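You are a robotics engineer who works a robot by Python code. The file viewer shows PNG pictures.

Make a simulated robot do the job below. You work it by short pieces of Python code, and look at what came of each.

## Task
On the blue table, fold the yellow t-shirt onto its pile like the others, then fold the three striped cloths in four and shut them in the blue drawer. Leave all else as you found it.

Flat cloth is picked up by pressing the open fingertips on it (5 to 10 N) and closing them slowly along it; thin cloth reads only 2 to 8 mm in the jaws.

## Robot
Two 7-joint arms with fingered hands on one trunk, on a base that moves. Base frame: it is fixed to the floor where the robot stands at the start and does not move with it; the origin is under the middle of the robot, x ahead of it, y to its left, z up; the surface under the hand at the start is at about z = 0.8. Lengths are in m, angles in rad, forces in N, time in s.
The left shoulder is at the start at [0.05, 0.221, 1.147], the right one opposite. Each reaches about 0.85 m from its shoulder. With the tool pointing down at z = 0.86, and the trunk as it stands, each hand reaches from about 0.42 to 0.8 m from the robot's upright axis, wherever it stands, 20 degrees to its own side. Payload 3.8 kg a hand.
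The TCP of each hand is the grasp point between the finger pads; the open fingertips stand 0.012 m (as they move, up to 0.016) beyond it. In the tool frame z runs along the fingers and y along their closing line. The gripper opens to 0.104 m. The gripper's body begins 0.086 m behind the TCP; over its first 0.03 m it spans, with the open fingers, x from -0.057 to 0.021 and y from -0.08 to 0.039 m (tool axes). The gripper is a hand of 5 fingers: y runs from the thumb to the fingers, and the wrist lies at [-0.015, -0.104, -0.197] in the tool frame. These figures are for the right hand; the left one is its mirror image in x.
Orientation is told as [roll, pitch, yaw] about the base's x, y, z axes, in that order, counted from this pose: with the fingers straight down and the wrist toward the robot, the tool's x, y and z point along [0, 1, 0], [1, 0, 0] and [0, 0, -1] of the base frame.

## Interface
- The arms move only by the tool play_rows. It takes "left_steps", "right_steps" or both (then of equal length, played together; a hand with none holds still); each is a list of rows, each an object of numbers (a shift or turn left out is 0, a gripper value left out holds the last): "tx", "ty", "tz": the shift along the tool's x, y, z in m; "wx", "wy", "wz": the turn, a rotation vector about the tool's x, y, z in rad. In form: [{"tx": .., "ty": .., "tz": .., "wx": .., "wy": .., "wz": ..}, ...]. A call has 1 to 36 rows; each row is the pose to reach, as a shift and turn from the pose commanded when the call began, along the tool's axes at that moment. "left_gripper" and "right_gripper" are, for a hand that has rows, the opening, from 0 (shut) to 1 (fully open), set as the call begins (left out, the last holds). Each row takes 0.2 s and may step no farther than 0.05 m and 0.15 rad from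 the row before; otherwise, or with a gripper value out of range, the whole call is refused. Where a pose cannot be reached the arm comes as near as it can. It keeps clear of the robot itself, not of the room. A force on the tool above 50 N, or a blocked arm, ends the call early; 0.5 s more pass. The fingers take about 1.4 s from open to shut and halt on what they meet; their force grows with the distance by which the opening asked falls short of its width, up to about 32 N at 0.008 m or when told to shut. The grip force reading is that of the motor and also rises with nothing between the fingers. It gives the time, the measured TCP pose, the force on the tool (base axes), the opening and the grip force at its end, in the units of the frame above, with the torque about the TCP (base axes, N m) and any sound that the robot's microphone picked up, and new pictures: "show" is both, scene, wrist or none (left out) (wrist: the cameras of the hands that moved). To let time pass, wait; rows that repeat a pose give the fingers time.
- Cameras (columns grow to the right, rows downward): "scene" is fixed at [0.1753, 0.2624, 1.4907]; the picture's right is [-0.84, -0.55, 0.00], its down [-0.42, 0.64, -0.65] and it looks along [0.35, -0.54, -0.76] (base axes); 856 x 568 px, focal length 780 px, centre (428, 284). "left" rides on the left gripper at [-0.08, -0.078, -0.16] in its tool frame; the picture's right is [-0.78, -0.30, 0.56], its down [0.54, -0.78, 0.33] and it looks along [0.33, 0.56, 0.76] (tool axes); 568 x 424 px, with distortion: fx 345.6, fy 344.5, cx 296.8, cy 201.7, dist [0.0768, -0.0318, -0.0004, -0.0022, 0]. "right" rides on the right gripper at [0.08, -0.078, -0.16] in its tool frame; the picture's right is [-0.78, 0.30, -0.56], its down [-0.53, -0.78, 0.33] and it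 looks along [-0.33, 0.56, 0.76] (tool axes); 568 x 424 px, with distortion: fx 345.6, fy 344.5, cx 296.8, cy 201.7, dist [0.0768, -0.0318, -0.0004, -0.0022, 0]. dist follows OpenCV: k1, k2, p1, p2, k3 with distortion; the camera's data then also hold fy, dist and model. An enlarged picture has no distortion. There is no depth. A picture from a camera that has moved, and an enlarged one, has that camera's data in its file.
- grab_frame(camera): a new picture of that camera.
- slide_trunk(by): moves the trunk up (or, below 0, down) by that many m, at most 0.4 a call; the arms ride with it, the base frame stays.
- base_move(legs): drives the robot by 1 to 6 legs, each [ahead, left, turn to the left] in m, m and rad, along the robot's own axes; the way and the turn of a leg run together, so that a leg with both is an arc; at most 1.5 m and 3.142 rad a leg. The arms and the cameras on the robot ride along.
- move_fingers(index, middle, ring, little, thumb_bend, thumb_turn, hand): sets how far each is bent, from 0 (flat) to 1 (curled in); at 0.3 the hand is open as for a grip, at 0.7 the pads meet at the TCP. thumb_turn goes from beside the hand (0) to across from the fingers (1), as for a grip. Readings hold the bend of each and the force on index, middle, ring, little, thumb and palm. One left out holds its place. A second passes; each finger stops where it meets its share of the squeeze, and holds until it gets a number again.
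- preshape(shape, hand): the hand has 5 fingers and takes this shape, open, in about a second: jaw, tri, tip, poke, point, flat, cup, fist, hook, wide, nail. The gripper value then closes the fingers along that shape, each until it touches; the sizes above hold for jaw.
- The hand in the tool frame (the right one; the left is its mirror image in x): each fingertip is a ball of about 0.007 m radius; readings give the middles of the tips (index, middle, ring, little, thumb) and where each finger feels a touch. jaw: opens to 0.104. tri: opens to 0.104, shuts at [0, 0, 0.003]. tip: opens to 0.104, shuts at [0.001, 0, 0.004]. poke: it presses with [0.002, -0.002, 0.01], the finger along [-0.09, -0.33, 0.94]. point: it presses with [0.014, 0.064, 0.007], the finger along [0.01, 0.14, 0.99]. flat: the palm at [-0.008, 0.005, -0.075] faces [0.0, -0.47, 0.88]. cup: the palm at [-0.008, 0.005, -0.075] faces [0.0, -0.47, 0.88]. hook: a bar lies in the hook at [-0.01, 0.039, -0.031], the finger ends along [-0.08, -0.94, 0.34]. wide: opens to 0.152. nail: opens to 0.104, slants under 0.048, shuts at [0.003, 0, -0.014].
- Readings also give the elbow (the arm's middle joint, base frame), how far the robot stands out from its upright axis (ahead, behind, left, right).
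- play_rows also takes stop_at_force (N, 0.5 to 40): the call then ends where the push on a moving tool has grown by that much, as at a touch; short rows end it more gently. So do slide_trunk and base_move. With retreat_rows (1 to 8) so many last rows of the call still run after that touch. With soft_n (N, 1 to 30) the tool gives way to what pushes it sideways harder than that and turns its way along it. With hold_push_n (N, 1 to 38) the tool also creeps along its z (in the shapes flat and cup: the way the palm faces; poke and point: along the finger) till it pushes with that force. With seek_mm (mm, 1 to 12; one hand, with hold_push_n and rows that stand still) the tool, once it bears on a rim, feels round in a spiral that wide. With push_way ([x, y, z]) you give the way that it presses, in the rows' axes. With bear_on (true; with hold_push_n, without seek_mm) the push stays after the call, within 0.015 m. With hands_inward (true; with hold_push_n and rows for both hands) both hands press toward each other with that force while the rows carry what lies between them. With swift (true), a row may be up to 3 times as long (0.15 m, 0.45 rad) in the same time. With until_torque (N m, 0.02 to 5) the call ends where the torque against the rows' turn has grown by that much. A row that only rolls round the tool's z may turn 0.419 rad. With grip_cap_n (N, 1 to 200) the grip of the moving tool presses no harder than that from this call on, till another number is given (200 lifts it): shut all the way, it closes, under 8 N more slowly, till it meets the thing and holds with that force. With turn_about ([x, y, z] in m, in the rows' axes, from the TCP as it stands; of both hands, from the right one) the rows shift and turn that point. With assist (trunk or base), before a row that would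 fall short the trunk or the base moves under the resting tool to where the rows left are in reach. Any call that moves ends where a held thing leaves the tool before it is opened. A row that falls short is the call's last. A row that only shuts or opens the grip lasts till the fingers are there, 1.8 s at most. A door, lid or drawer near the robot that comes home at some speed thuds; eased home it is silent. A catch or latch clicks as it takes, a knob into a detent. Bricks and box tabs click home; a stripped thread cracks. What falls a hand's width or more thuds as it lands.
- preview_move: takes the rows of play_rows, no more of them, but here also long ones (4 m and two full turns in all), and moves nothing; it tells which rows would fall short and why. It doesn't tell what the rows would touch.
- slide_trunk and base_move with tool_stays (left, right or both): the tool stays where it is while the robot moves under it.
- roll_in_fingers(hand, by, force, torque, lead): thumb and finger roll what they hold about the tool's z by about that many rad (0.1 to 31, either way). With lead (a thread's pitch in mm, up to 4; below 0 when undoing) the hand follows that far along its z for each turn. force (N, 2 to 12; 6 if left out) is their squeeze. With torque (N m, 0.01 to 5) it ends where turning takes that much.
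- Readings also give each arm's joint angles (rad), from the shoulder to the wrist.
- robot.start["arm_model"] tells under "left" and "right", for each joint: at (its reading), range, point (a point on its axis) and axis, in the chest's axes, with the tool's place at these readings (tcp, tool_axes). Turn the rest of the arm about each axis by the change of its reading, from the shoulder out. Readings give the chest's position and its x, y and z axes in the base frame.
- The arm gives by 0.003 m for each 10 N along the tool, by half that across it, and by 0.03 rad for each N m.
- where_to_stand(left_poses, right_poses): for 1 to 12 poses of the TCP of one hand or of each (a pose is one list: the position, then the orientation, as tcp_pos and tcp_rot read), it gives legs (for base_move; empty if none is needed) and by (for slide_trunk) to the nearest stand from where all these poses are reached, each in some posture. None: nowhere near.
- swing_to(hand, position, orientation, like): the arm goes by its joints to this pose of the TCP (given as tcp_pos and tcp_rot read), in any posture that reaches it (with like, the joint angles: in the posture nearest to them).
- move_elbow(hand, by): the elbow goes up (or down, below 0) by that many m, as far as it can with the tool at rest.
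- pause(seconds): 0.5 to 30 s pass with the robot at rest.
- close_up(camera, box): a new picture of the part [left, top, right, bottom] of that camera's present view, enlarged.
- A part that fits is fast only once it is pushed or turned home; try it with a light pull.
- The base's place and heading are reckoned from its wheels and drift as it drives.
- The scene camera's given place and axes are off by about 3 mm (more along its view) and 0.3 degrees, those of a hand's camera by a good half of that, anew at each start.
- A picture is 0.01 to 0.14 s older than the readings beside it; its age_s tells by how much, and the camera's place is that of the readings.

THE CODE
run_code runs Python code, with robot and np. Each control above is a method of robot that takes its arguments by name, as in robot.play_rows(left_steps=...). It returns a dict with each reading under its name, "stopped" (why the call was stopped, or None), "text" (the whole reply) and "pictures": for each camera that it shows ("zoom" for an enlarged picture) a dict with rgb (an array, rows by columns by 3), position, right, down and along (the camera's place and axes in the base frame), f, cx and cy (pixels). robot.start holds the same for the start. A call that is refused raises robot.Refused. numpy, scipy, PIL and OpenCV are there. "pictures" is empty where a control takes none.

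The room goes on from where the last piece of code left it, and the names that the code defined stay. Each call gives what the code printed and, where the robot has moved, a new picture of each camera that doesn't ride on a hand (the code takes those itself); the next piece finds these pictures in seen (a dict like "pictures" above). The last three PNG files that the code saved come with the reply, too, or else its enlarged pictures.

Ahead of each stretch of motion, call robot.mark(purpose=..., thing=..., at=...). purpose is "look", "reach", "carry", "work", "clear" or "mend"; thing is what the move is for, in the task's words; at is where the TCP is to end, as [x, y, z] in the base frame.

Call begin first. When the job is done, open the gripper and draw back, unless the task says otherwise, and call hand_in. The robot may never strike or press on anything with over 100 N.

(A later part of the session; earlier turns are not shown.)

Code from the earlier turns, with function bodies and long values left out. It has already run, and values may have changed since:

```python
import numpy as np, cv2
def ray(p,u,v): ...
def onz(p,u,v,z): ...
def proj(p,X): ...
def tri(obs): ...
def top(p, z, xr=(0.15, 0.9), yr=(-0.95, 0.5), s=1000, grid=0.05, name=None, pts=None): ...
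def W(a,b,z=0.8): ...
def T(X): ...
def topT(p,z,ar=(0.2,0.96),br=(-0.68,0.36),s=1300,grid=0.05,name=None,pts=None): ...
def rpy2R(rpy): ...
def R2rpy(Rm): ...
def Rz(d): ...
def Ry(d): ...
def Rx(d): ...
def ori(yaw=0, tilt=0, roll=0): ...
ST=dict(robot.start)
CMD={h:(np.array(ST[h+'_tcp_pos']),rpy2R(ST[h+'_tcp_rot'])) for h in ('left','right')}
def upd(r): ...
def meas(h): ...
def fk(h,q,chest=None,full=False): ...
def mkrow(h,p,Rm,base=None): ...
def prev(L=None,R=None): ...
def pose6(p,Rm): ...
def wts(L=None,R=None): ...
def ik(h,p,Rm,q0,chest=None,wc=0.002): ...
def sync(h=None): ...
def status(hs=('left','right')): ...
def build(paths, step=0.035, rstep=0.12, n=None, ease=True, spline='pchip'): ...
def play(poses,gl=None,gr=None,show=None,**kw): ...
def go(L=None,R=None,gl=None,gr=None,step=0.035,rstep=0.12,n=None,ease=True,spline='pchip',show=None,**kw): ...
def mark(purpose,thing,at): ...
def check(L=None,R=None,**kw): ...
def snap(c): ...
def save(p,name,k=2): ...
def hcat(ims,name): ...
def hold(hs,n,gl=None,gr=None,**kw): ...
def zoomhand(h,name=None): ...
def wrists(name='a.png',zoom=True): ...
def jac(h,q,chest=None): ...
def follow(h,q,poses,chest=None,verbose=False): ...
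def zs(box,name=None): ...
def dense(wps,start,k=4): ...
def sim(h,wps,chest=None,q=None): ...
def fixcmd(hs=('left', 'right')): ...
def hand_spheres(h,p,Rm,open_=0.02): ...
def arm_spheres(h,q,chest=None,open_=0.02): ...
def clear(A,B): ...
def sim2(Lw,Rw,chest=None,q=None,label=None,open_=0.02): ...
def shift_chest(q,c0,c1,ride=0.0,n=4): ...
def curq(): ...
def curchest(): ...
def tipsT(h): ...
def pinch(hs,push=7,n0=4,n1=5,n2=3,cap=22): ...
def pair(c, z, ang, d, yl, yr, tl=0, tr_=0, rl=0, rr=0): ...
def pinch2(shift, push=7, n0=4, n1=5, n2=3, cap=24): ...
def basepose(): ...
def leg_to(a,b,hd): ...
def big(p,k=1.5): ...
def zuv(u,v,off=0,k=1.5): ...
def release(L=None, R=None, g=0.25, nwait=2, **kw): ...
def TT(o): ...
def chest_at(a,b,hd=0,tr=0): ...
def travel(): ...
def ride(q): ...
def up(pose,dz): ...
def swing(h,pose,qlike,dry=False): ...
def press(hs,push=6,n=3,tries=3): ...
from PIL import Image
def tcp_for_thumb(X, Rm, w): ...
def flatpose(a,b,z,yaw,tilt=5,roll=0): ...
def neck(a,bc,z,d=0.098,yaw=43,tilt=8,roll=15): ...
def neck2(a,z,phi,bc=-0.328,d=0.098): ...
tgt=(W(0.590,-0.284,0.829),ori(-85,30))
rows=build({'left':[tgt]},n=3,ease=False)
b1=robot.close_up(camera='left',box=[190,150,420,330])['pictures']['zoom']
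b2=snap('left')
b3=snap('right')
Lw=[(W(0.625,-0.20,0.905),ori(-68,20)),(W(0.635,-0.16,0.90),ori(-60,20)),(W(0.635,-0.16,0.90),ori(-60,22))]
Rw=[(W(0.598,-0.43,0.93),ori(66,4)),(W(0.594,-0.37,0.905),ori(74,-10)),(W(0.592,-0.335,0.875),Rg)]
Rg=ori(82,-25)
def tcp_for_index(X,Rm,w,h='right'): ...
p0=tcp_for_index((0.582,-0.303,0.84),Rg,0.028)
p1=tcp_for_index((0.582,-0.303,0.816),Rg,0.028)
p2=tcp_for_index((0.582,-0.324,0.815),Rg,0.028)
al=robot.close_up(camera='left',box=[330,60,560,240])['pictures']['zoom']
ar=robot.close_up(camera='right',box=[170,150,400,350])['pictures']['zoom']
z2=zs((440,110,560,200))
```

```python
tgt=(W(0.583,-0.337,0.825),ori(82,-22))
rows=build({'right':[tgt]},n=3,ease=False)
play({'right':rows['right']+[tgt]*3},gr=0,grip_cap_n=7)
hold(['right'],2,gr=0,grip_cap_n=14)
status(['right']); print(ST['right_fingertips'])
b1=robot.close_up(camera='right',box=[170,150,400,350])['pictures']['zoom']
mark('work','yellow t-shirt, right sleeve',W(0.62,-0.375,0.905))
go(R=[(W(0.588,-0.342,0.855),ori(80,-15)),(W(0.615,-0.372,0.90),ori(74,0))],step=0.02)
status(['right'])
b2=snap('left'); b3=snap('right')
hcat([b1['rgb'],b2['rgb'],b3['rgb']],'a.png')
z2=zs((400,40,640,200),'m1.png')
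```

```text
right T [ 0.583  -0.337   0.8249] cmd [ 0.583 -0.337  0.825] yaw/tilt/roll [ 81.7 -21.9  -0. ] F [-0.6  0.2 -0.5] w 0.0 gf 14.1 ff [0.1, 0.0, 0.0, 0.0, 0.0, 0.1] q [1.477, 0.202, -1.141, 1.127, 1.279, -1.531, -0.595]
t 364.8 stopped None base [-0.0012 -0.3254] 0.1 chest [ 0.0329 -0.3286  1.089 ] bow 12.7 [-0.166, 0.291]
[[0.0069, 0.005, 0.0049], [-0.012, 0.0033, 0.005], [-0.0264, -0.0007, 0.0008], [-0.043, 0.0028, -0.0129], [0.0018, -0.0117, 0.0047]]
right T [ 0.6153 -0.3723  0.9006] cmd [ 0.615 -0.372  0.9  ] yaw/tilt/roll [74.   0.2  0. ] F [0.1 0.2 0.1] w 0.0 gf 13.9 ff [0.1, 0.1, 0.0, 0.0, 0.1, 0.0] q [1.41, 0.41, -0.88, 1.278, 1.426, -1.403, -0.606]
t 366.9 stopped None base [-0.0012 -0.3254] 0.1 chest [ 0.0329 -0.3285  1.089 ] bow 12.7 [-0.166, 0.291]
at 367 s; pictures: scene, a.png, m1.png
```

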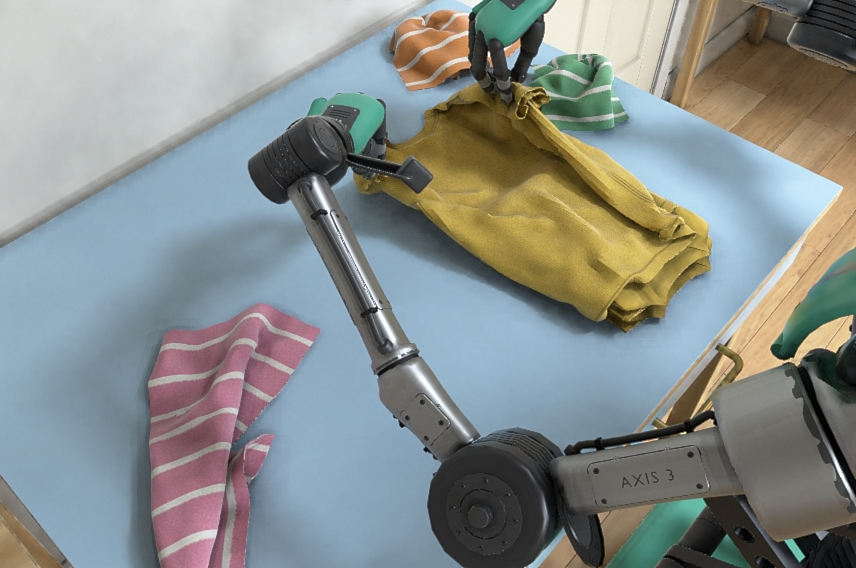

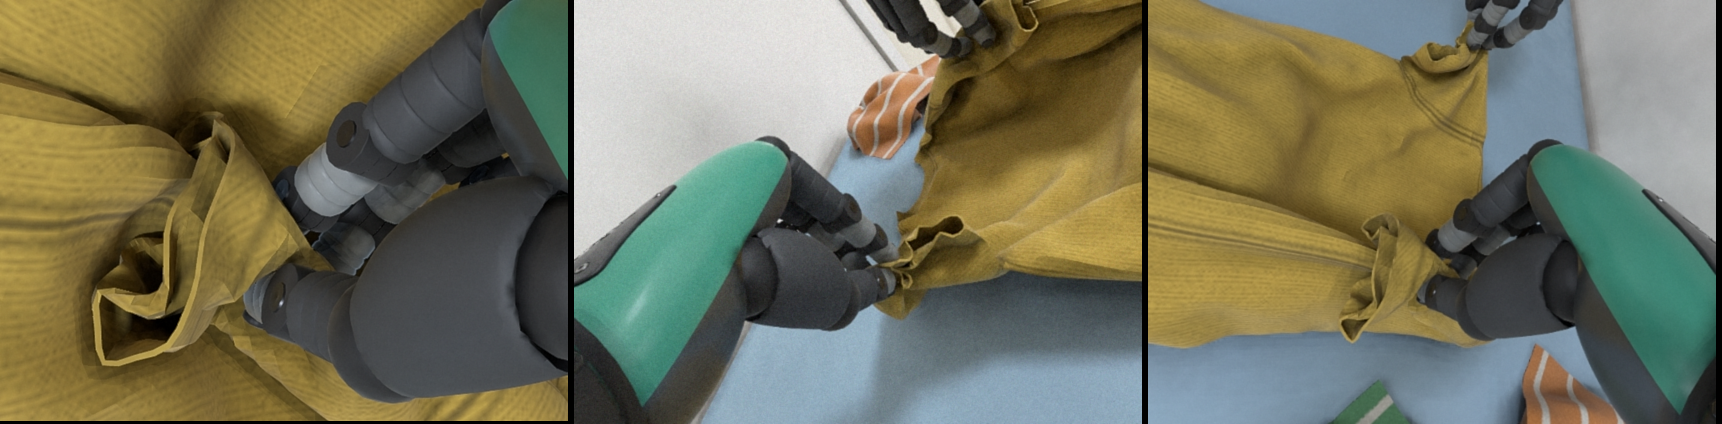

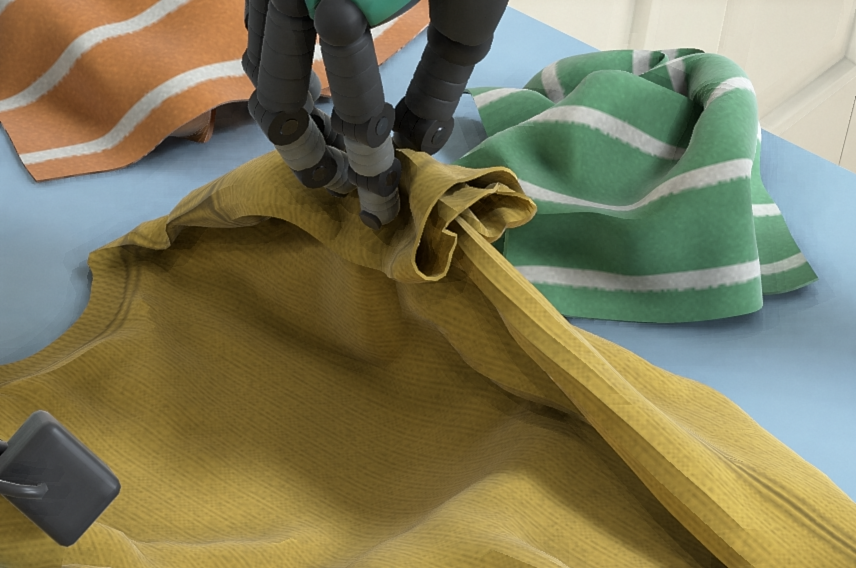

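```python
z=zs((340,60,740,340),'m1.png')
pr=snap('right'); pl=snap('left')
ims=[topT(z,0.85,(0.28,0.58),(-0.46,-0.16),1900,grid=0.02),topT(z,0.808,(0.46,0.76),(-0.46,-0.16),1900,grid=0.02),topT(pr,0.808,(0.46,0.76),(-0.46,-0.16),1900,grid=0.02)]
hcat(ims,'m2.png')
z3=zs((520,230,720,345),'m3.png')
```

```text
at 367 s; pictures: m1.png, m2.png, m3.png
```

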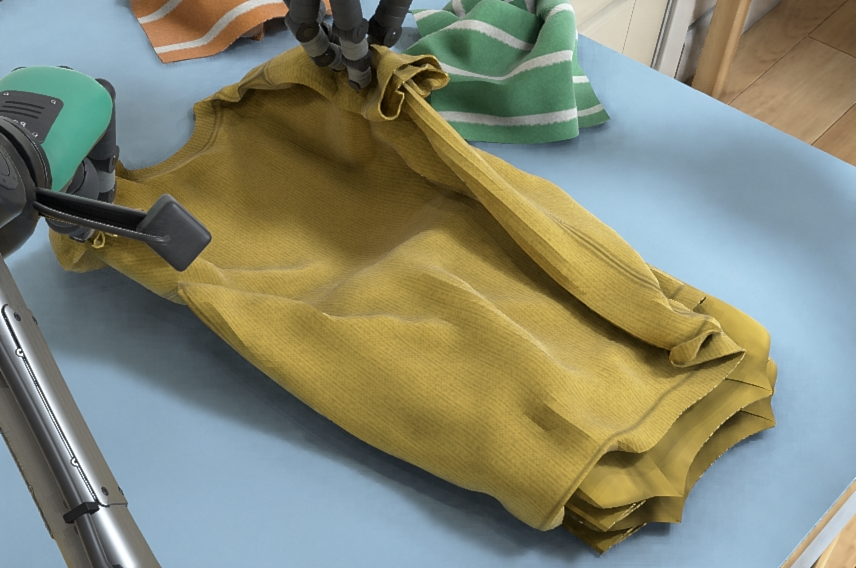

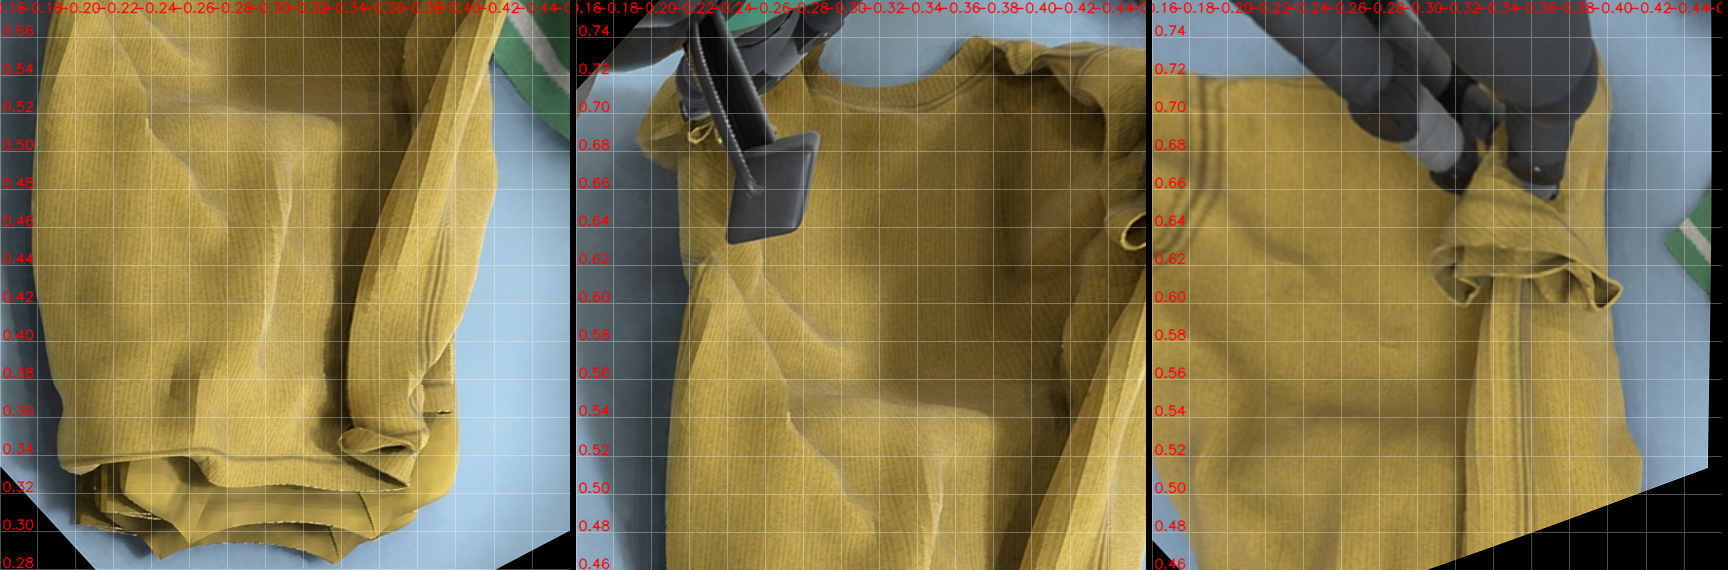

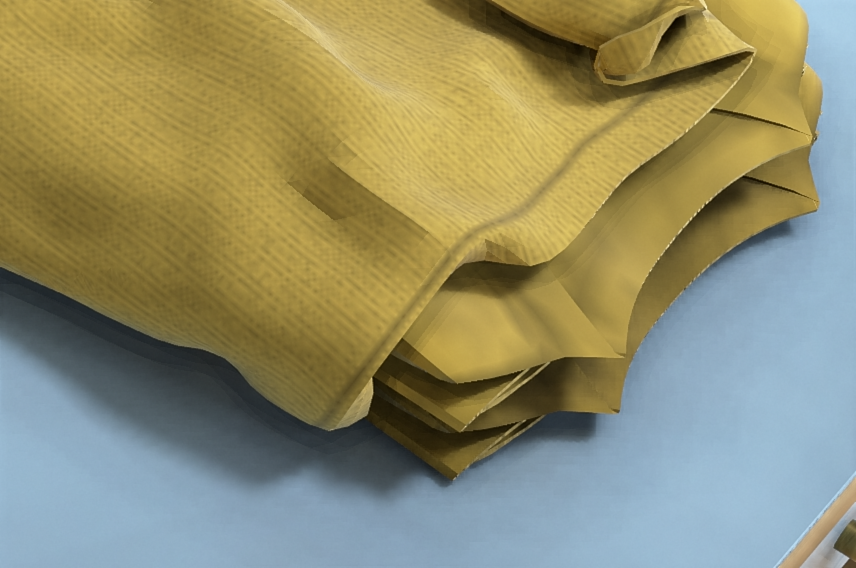

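```python
Lw=[(W(0.638,-0.20,0.925),ori(-63,22)),(W(0.64,-0.26,0.935),ori(-66,24)),(W(0.641,-0.32,0.905),ori(-68,28)),(W(0.642,-0.36,0.852),ori(-68,30)),(W(0.642,-0.368,0.826),ori(-68,30))]
Rh_=(W(0.608,-0.435,0.887),ori(62,30))
Rw=[(W(0.613,-0.395,0.898),ori(70,12)),(W(0.61,-0.425,0.89),ori(64,26)),Rh_,Rh_,Rh_]
sim2(Lw,Rw,open_=0.0); sim2(Lw,Rw,open_=0.025)
check(L=Lw,R=Rw)
```

```text
l: err 0.000@3 marg 0.66 j2@4 elb [ 0.29 -0.05  0.89] | r: err 0.000@1 marg 0.77 j6@0 elb [ 0.24 -0.73  0.92] |  clear (0.037, 3, 0) @ 4
 l: err 0.000@3 marg 0.66 j2@4 elb [ 0.29 -0.05  0.89] | r: err 0.000@1 marg 0.77 j6@0 elb [ 0.24 -0.73  0.92] |  clear (0.024, 3, 0) @ 4
11 rows; every row is in reach
at 367 s; pictures: scene
```

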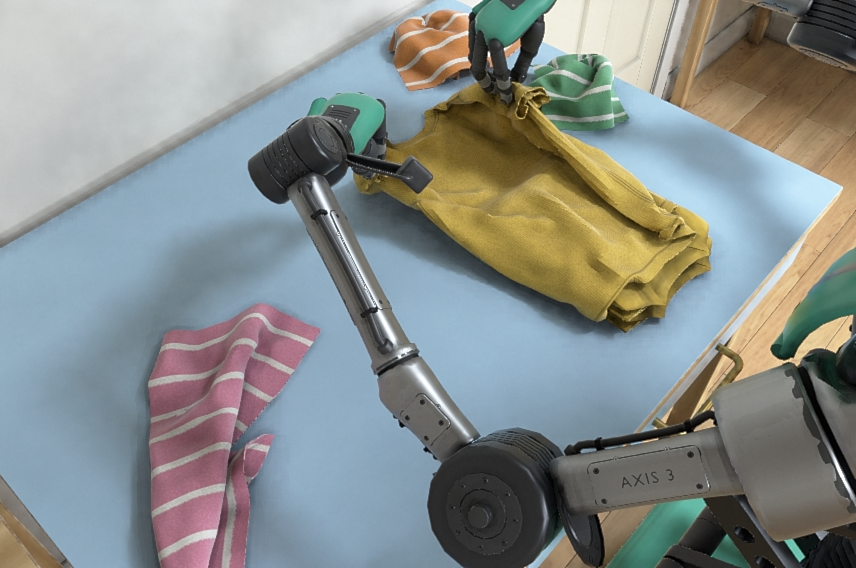

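```python
mark('work','yellow t-shirt, left sleeve',Lw[-1][0])
go(L=Lw,R=Rw,step=0.022)
status()
wrists('a.png',False)
z=zs((340,60,740,340),'m1.png')
pr=snap('right'); pl=snap('left')
ims=[topT(z,0.808,(0.46,0.78),(-0.46,-0.16),1900,grid=0.02),topT(pl,0.808,(0.46,0.78),(-0.46,-0.16),1900,grid=0.02),topT(pr,0.808,(0.46,0.78),(-0.46,-0.16),1900,grid=0.02)]
hcat(ims,'m2.png')
```

```text
left T [ 0.6417 -0.3691  0.8259] cmd [ 0.642 -0.368  0.826] yaw/tilt/roll [-67.9  30.    0. ] F [ 0.1 -0.1  0.6] w 0.0 gf 14.2 ff [0.0, 0.1, 0.0, 0.0, 0.1, 0.0] q [1.0, 0.257, -0.627, 1.255, 1.436, -0.927, -0.892]
right T [ 0.6079 -0.4355  0.8871] cmd [ 0.608 -0.435  0.887] yaw/tilt/roll [62.  30.1  0.1] F [1.  0.9 0.7] w 0.0 gf 14.0 ff [0.1, 0.1, 0.0, 0.1, 0.1, 0.0] q [0.918, 0.724, -0.557, 1.621, 1.669, -0.932, -0.754]
t 370.6 stopped None base [-0.0012 -0.3254] 0.1 chest [ 0.0325 -0.3285  1.0898] bow 12.6 [-0.166, 0.291]
at 371 s; pictures: scene, a.png, m1.png, m2.png
```

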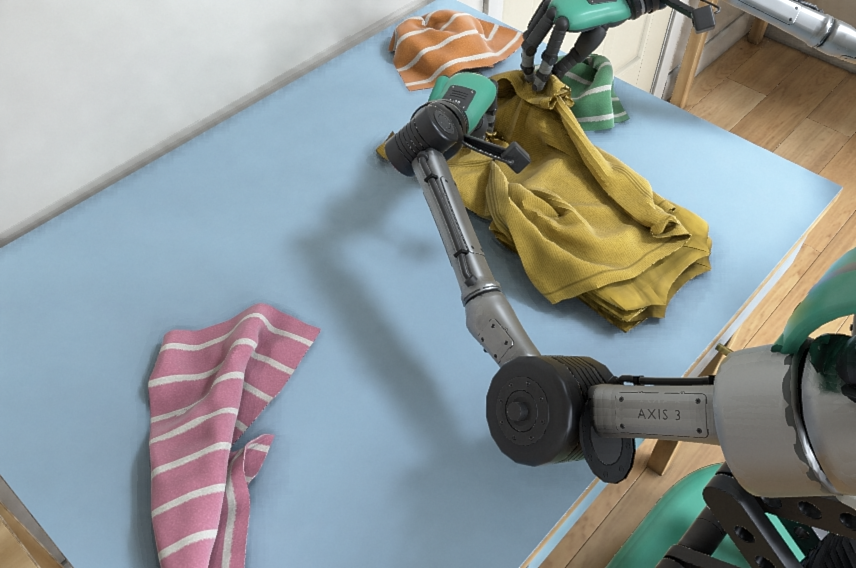

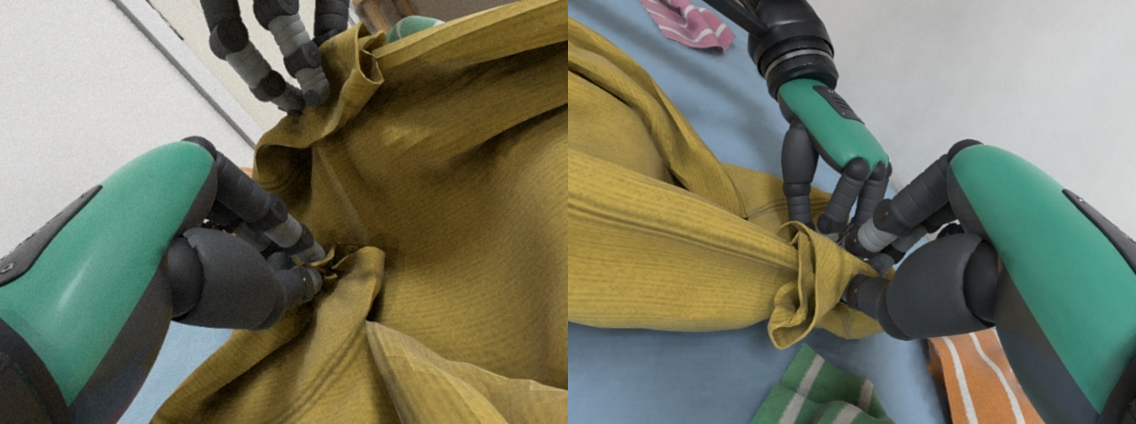

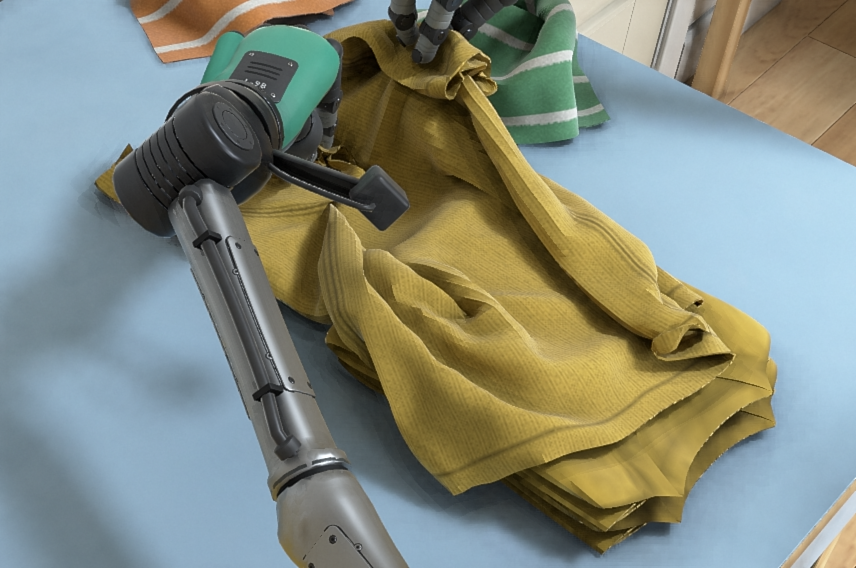

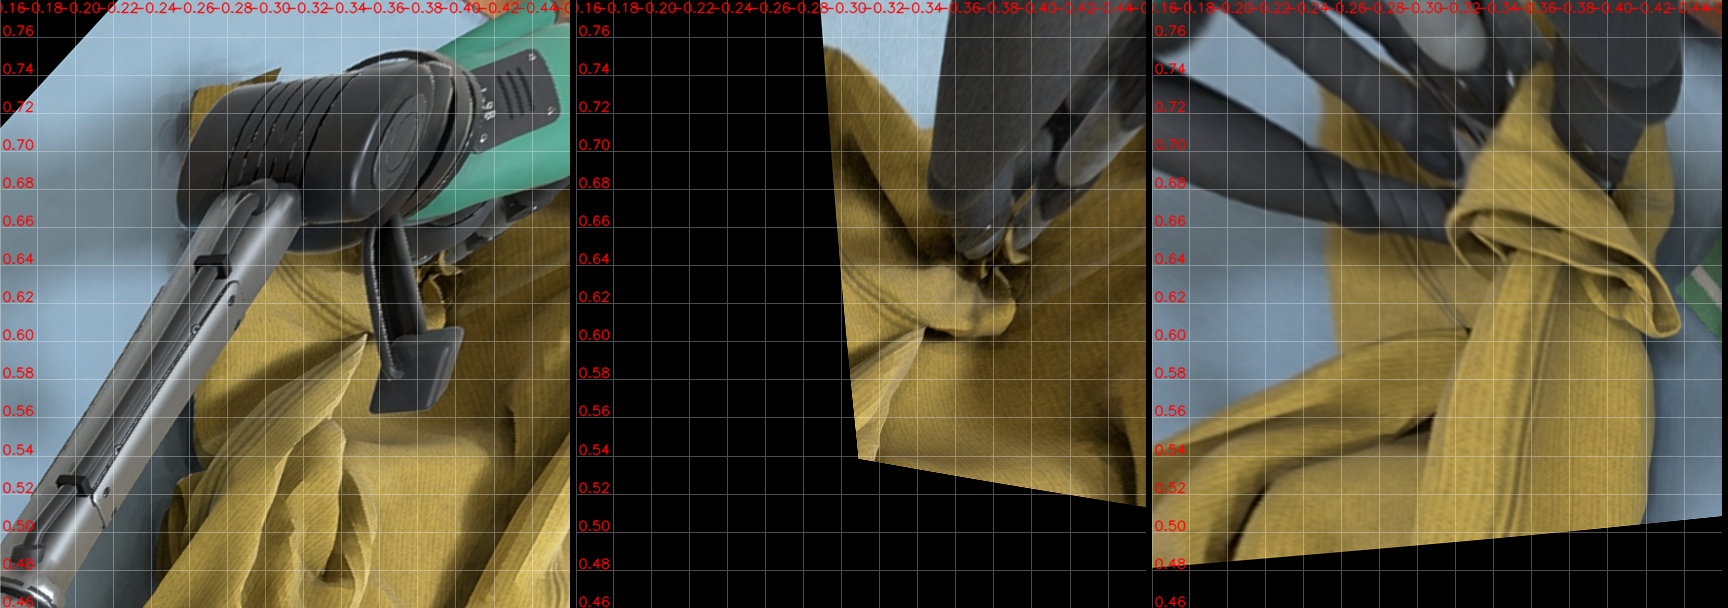

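```python
pl_=(W(0.642,-0.36,0.822),ori(-68,30))
Lw=[pl_,(W(0.64,-0.34,0.838),ori(-69,31)),(W(0.615,-0.315,0.88),ori(-74,34)),(W(0.59,-0.325,0.895),ori(-78,36))]
sim2(Lw,[CMD['right']]*4,open_=0.03)
mark('reach','yellow t-shirt, right sleeve',W(0.585,-0.39,0.88))
release(L=Lw,g=0.28,nwait=3,step=0.025)
status()
al=robot.close_up(camera='left',box=[230,60,500,300])['pictures']['zoom']
ar=robot.close_up(camera='right',box=[140,150,380,360])['pictures']['zoom']
hcat([cv2.resize(x['rgb'],None,fx=1.5,fy=1.5,interpolation=cv2.INTER_CUBIC) for x in (al,ar)],'m3.png')
z2=zs((480,40,620,140),'m1.png')
```

```text
l: err 0.000@2 marg 0.67 j2@0 elb [ 0.27 -0.01  0.89] | r: err 0.000@0 marg 0.89 j4@2 elb [ 0.24 -0.73  0.92] |  clear (0.029, 3, 0) @ 0
left T [ 0.5899 -0.3264  0.8952] cmd [ 0.59  -0.325  0.895] yaw/tilt/roll [-77.7  35.8  -0.1] F [ 0.5 -0.  -0.2] w 0.0285 gf 0.1 ff [0.0, 0.1, 0.1, 0.1, 0.0, 0.0] q [0.951, 0.407, -0.515, 1.48, 1.665, -1.11, -0.941]
right T [ 0.6079 -0.4354  0.8871] cmd [ 0.608 -0.435  0.887] yaw/tilt/roll [62.  30.1  0.1] F [0.9 0.6 1. ] w 0.0 gf 14.4 ff [0.1, 0.1, 0.0, 0.0, 0.1, 0.0] q [0.92, 0.726, -0.557, 1.623, 1.669, -0.932, -0.752]
t 372.8 stopped None base [-0.0012 -0.3254] 0.1 chest [ 0.0328 -0.3286  1.0893] bow 12.7 [-0.166, 0.291]
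at 373 s; pictures: scene, m3.png, m1.png
```

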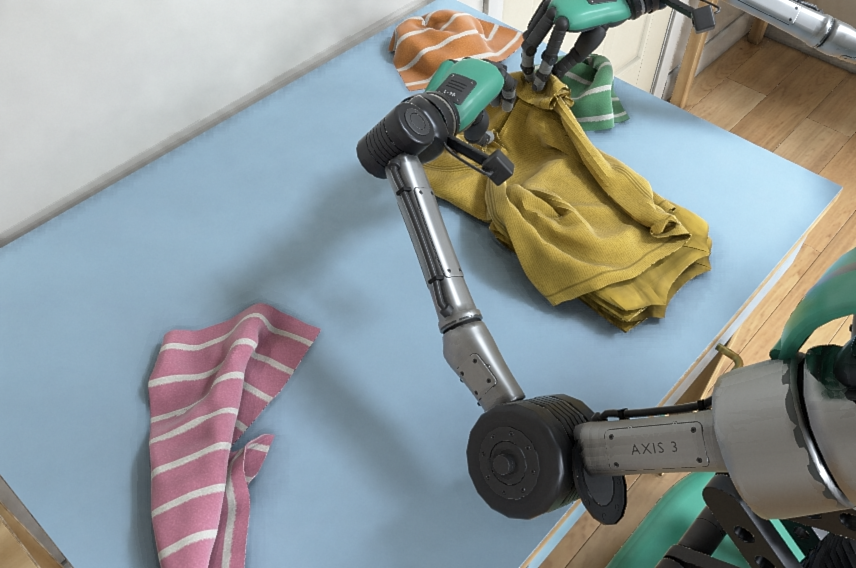

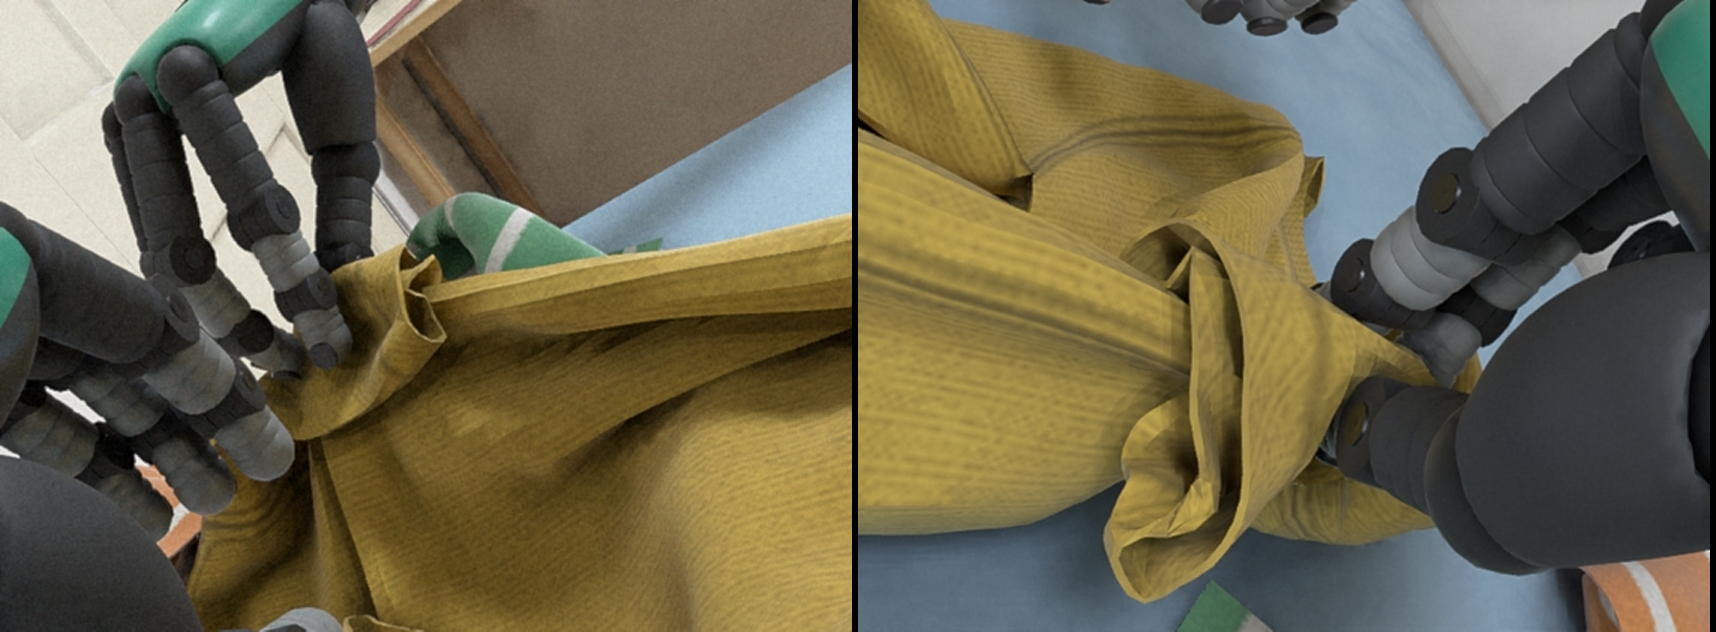

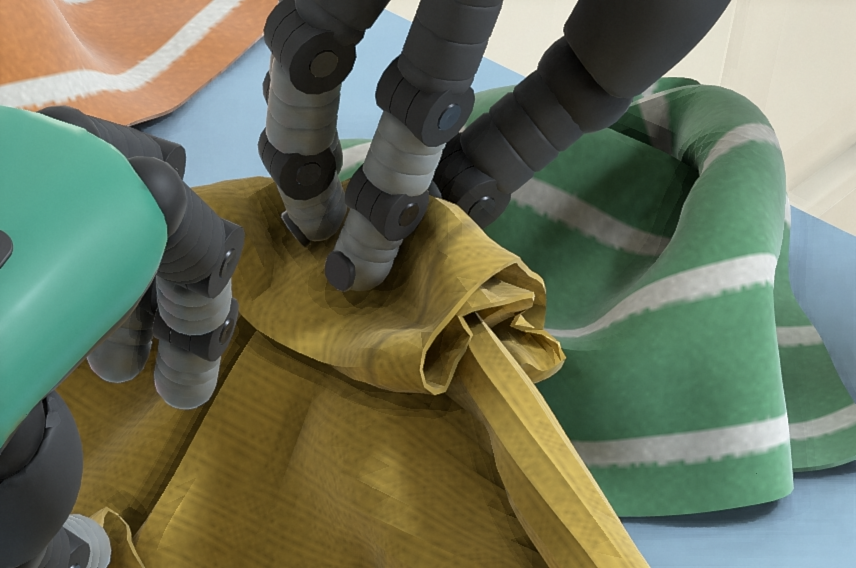

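```python
k=1/1.5
print('tip',TT([(al,445*k,338*k),(z2,440,392)]))
print('tip',TT([(al,445*k,338*k),(z2,440,392),(ar,262*k,258*k)]))
print('top',TT([(al,408*k,320*k),(z2,422,365),(ar,322*k,222*k)]))
print('edge',TT([(al,385*k,400*k),(z2,350,372)]))
print(tipsT('right'))
for yaw in (-75,-60,-45):
    Rc=ori(yaw,42); P_=W(0.583,-0.409,0.879)
    sim2([(P_+Rc[:,2]*-0.03,Rc),(P_,Rc)],[CMD['right']]*2,open_=0.025,label=str(yaw))
    check(L=[(P_+Rc[:,2]*-0.03,Rc),(P_,Rc)])
```

```text
tip (array([ 0.5667, -0.4196,  0.8747]), array([0.0016, 0.0016]))
tip (array([ 0.5645, -0.4143,  0.8785]), array([0.0015, 0.0023, 0.0011]))
top (array([ 0.5695, -0.4126,  0.8876]), array([0.0017, 0.0041, 0.0025]))
edge (array([ 0.5946, -0.4231,  0.8643]), array([0.0024, 0.0024]))
[[ 0.6016 -0.4262  0.8856]
 [ 0.621  -0.4336  0.8846]
 [ 0.6311 -0.4479  0.886 ]
 [ 0.644  -0.4591  0.8996]
 [ 0.6059 -0.4424  0.8782]]
-75 l: err 0.000@0 marg 0.67 j2@1 elb [ 0.27 -0.05  0.87] | r: err 0.000@0 marg 0.89 j4@0 elb [ 0.24 -0.73  0.92] |  clear (-0.022, 1, 0) @ 1
5 rows; every row is in reach
-60 l: err 0.000@0 marg 0.71 j4@0 elb [ 0.25 -0.02  0.86] | r: err 0.000@0 marg 0.89 j4@0 elb [ 0.24 -0.73  0.92] |  clear (-0.013, 1, 0) @ 1
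6 rows; every row is in reach
-45 l: err 0.000@0 marg 0.55 j4@0 elb [ 0.22 -0.04  0.84] | r: err 0.000@0 marg 0.89 j4@0 elb [ 0.24 -0.73  0.92] |  clear (-0.005, 1, 0) @ 1
8 rows; every row is in reach
at 373 s; pictures: scene
```

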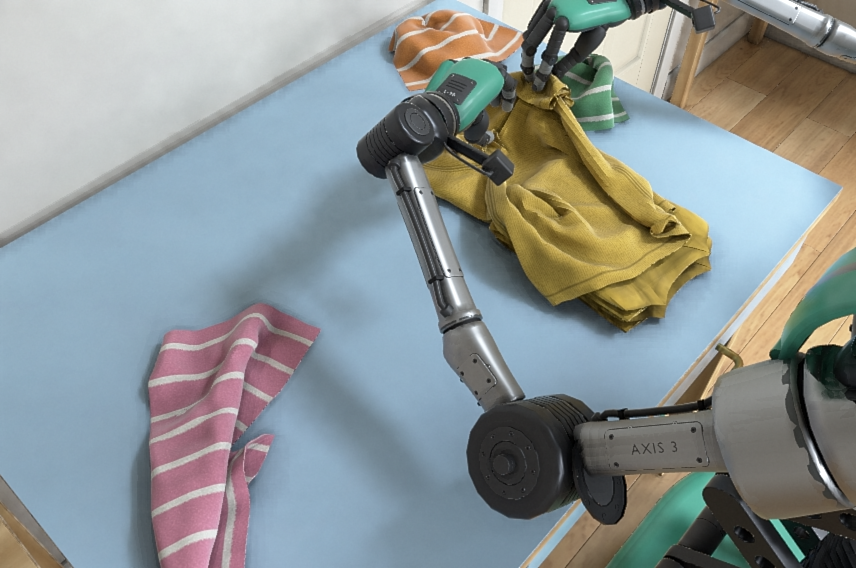

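```python
Rw=[(W(0.61,-0.41,0.897),ori(63,26)),(W(0.613,-0.36,0.884),ori(64,22)),(W(0.617,-0.328,0.853),ori(64,20)),(W(0.618,-0.322,0.832),ori(64,20))]
Lw=[(W(0.575,-0.26,0.915),ori(-72,30)),(W(0.55,-0.20,0.925),ori(-62,22)),(W(0.52,-0.165,0.925),ori(-52,15)),(W(0.50,-0.155,0.92),ori(-48,12))]
sim2(Lw,Rw,open_=0.03)
mark('work','yellow t-shirt, right sleeve',Rw[-1][0])
go(L=Lw,R=Rw,step=0.026)
status()
wrists('a.png',False)
z=zs((340,60,740,340),'m1.png')
pr=snap('right'); pl=snap('left')
ims=[topT(z,0.808,(0.46,0.78),(-0.46,-0.16),1900,grid=0.02),topT(pl,0.808,(0.46,0.78),(-0.46,-0.16),1900,grid=0.02),topT(pr,0.808,(0.46,0.78),(-0.46,-0.16),1900,grid=0.02)]
hcat(ims,'m2.png')
```

```text
l: err 0.000@1 marg 0.37 j4@3 elb [0.25 0.05 0.91] | r: err 0.000@1 marg 0.87 j2@3 elb [ 0.29 -0.66  0.92] |  clear (0.093, 3, 3) @ 0
left T [ 0.4994 -0.1563  0.921 ] cmd [ 0.5   -0.155  0.92 ] yaw/tilt/roll [-47.9  12.3  -0.1] F [-0.2 -0.1  0. ] w 0.0285 gf 0.2 ff [0.1, 0.1, 0.0, 0.0, 0.0, 0.1] q [0.73, 1.04, -0.325, 2.145, 1.379, -1.155, -0.103]
right T [ 0.618  -0.3219  0.8316] cmd [ 0.618 -0.322  0.832] yaw/tilt/roll [63.9 20.2  0.1] F [0.4 0.4 0.4] w 0.0 gf 13.7 ff [0.1, 0.1, 0.0, 0.1, 0.0, 0.0] q [1.089, 0.466, -0.831, 1.457, 1.372, -0.915, -0.555]
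t 375.4 stopped None base [-0.0012 -0.3254] 0.1 chest [ 0.0324 -0.3287  1.09  ] bow 12.6 [-0.166, 0.291]
at 376 s; pictures: scene, a.png, m1.png, m2.png
```

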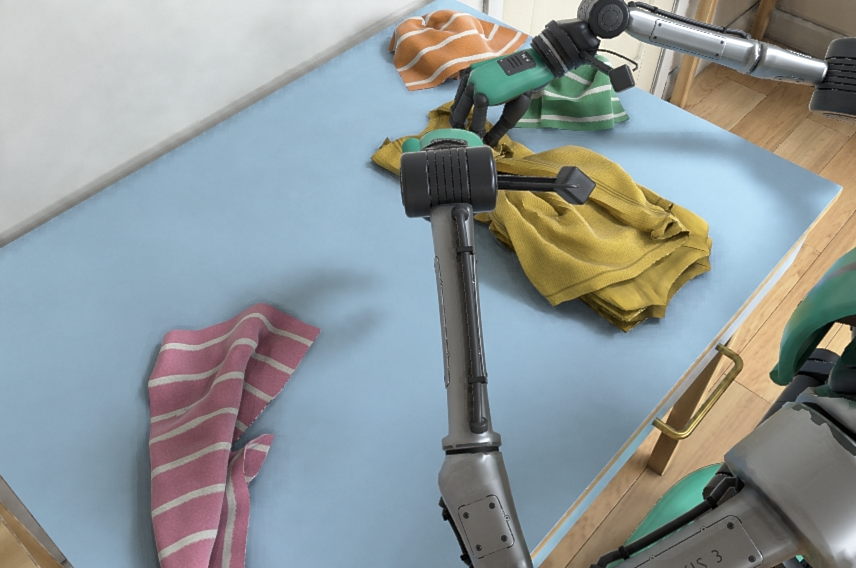

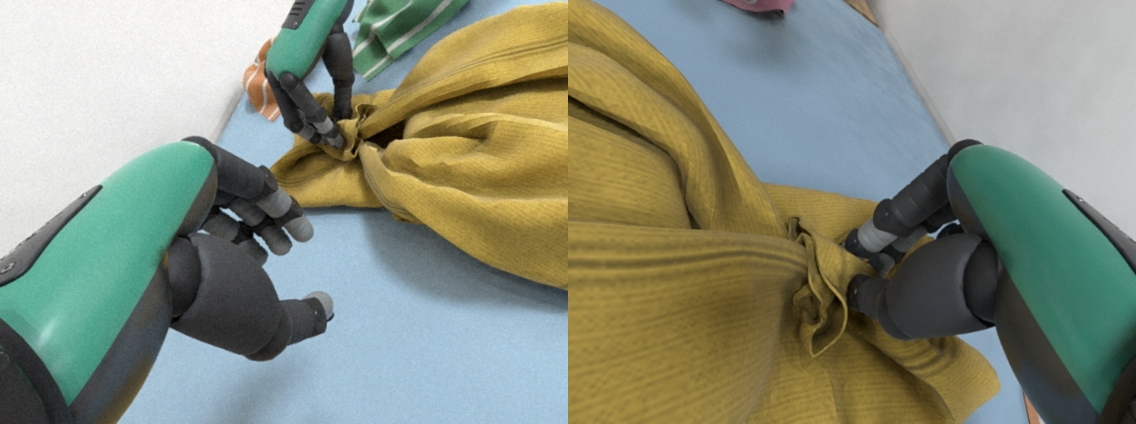

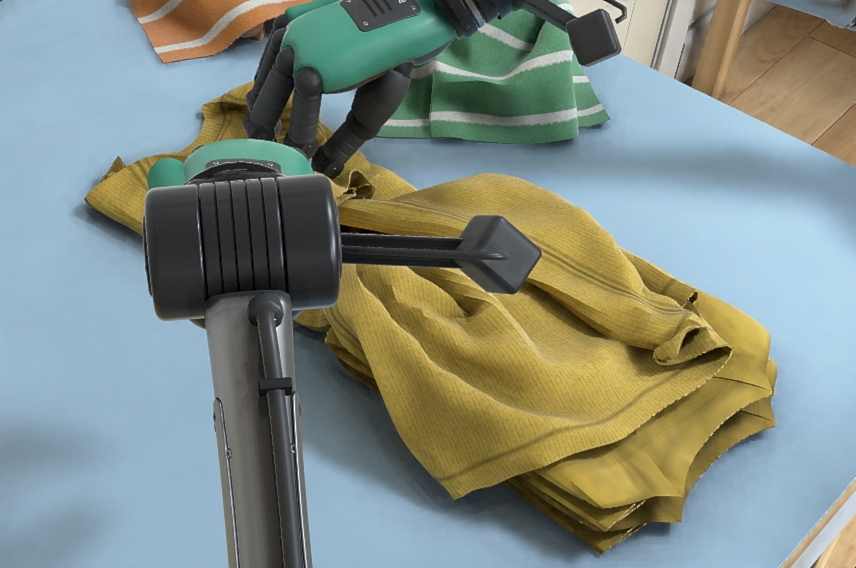

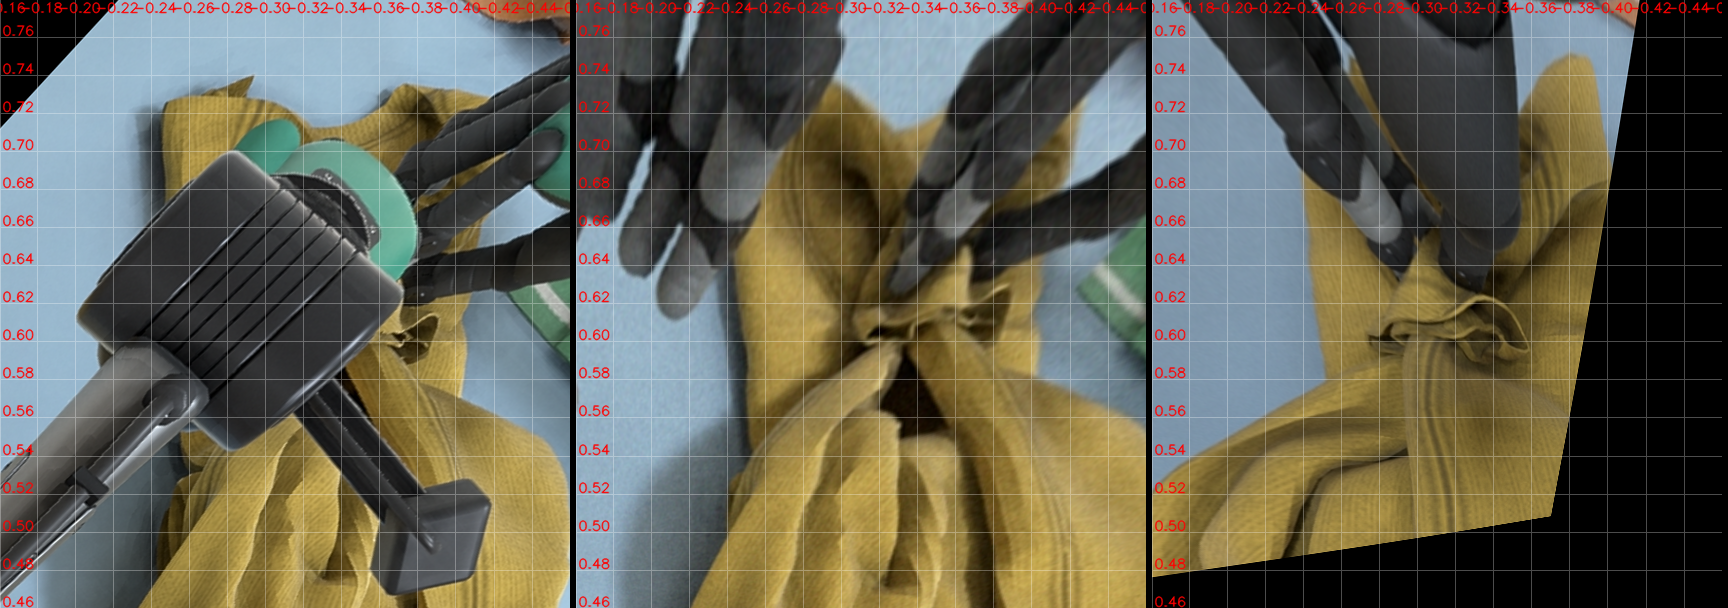

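```python
mark('reach','yellow t-shirt, left hem corner',W(0.39,-0.205,0.812))
leg=leg_to(-0.115,-0.3254,0); print(leg)
upd(robot.base_move(legs=[leg],tool_stays='right')); sync(); status()
pl=snap('left')
a=robot.close_up(camera='left',box=[220,60,560,360])['pictures']['zoom']
Image.fromarray(cv2.resize(a['rgb'],None,fx=2,fy=2,interpolation=cv2.INTER_CUBIC)).save('m1.png')
```

```text
[-0.11377174028672127, 0.00010912418465674487, -0.001678943565458474]
left T [ 0.384  -0.1564  0.9199] cmd [ 0.384  -0.1564  0.9199] yaw/tilt/roll [-47.9  12.2  -0.1] F [ 0.5 -0.2  0.3] w 0.0285 gf 0.1 ff [0.0, 0.0, 0.1, 0.0, 0.1, 0.1] q [0.731, 1.038, -0.325, 2.143, 1.381, -1.157, -0.106]
right T [ 0.6166 -0.3205  0.832 ] cmd [ 0.6166 -0.3205  0.832 ] yaw/tilt/roll [64.2 20.1  0.1] F [0.3 0.4 0.5] w 0.0 gf 14.1 ff [0.0, 0.0, 0.0, 0.0, 0.0, 0.0] q [1.417, 0.07, -0.733, 0.532, 1.538, -0.993, -1.089]
t 379.5 stopped None base [-0.1139 -0.3313] -0.02 chest [-0.0823 -0.3292  1.0897] bow 12.7 [-0.166, 0.29]
at 380 s; pictures: scene, m1.png
```

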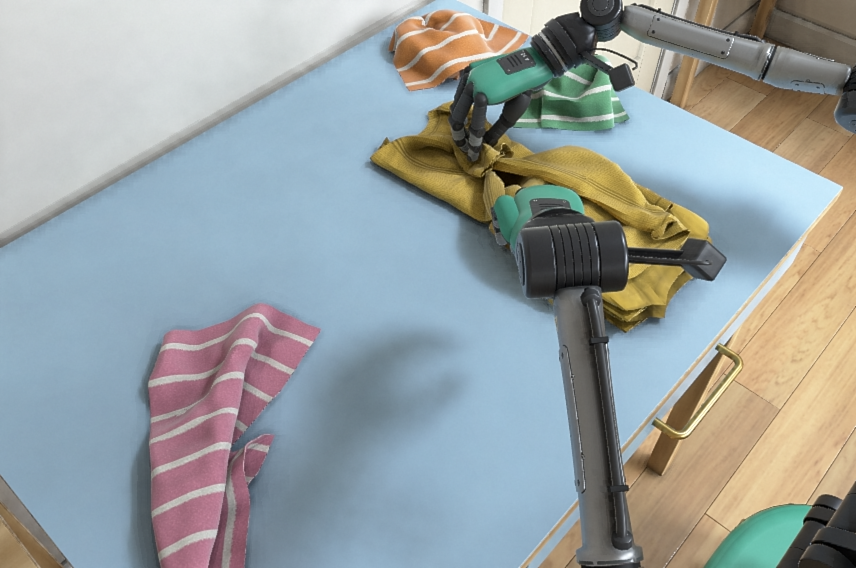

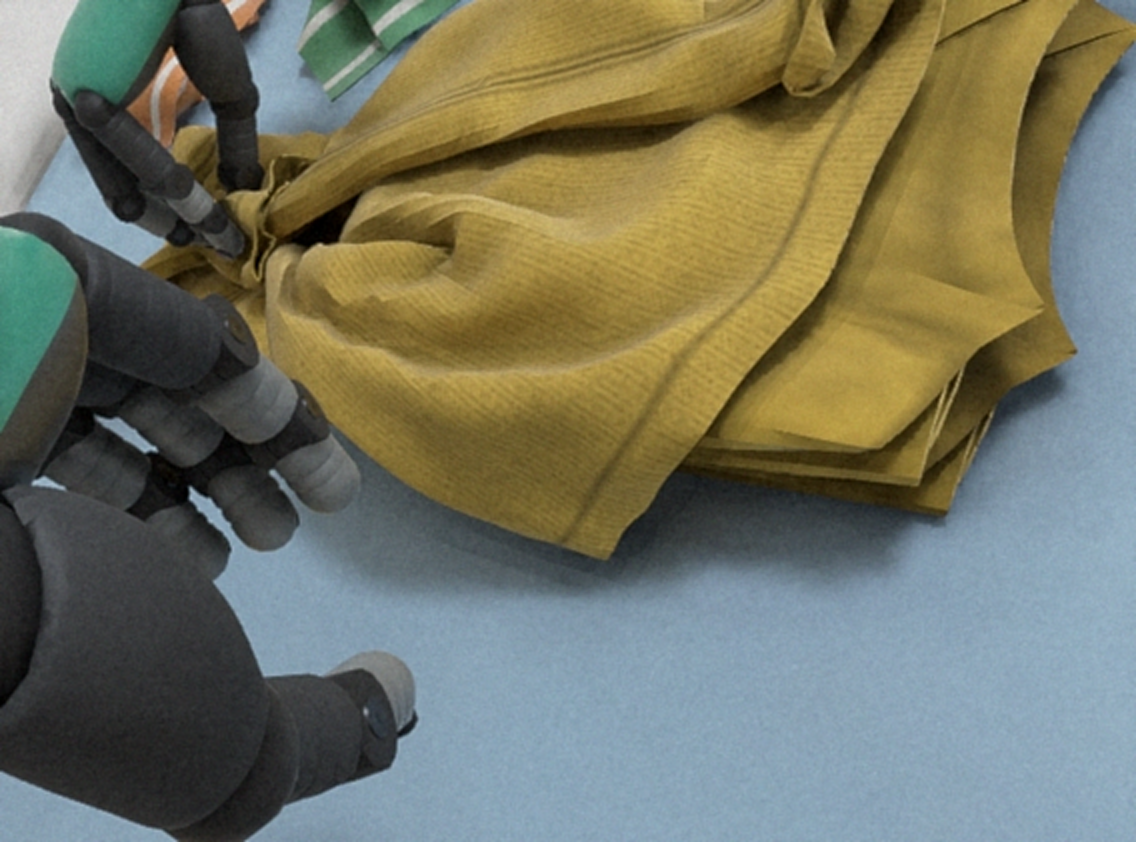

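```python
print('corner',TT([(a,608/2,558/2),(z,457,498)]))
print('hemline@seam',TT([(a,565/2,545/2),(z,440,483)]))
print('hem mid',TT([(a,690/2,455/2),(z,530,468)]))
print('ridge',TT([(a,480/2,372/2),(z,430,350)]))
print('side',TT([(a,400/2,480/2),(z,400,435)]))
```

```text
corner (array([ 0.3928, -0.2064,  0.8119]), array([0.0014, 0.0014]))
hemline@seam (array([ 0.4054, -0.2069,  0.8145]), array([0.0011, 0.0011]))
hem mid (array([ 0.3655, -0.2295,  0.8389]), array([0.0018, 0.0018]))
ridge (array([ 0.4581, -0.264 ,  0.827 ]), array([0.0096, 0.0096]))
side (array([ 0.4317, -0.1985,  0.853 ]), array([0.0065, 0.0065]))
at 380 s; pictures: none, as the robot has not moved
```

```python
Rc=ori(-85,46)
e0=tcp_for_thumb((0.412,-0.185,0.812),Rc,0.06); e1=tcp_for_thumb((0.413,-0.221,0.809),Rc,0.06); e2=tcp_for_thumb((0.412,-0.216,0.853),Rc,0.06)
print(T(e0),T(e1),T(e2))
Lw=[(W(0.40,-0.175,0.885),ori(-68,30)),(e0,Rc),(e1,Rc),(e2,Rc),(W(0.41,-0.222,0.868),ori(-85,42)),(W(0.385,-0.20,0.872),ori(-85,40)),(W(0.368,-0.225,0.897),ori(-85,12)),(W(0.358,-0.265,0.897),ori(-85,-15)),(W(0.355,-0.29,0.872),ori(-85,-30))]
sim2(Lw,[CMD['right']]*len(Lw),open_=0.04)
check(L=Lw)
```

```text
[ 0.4141 -0.2091  0.8414] [ 0.4151 -0.2451  0.8384] [ 0.4141 -0.2401  0.8824]
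 l: err 0.000@0 marg 0.21 j6@8 elb [0.09 0.04 0.87] | r: err 0.000@0 marg 0.23 j4@6 elb [ 0.24 -0.55  0.99] |  clear (0.057, 7, 11) @ 8
23 rows; every row is in reach
at 380 s; pictures: scene
```

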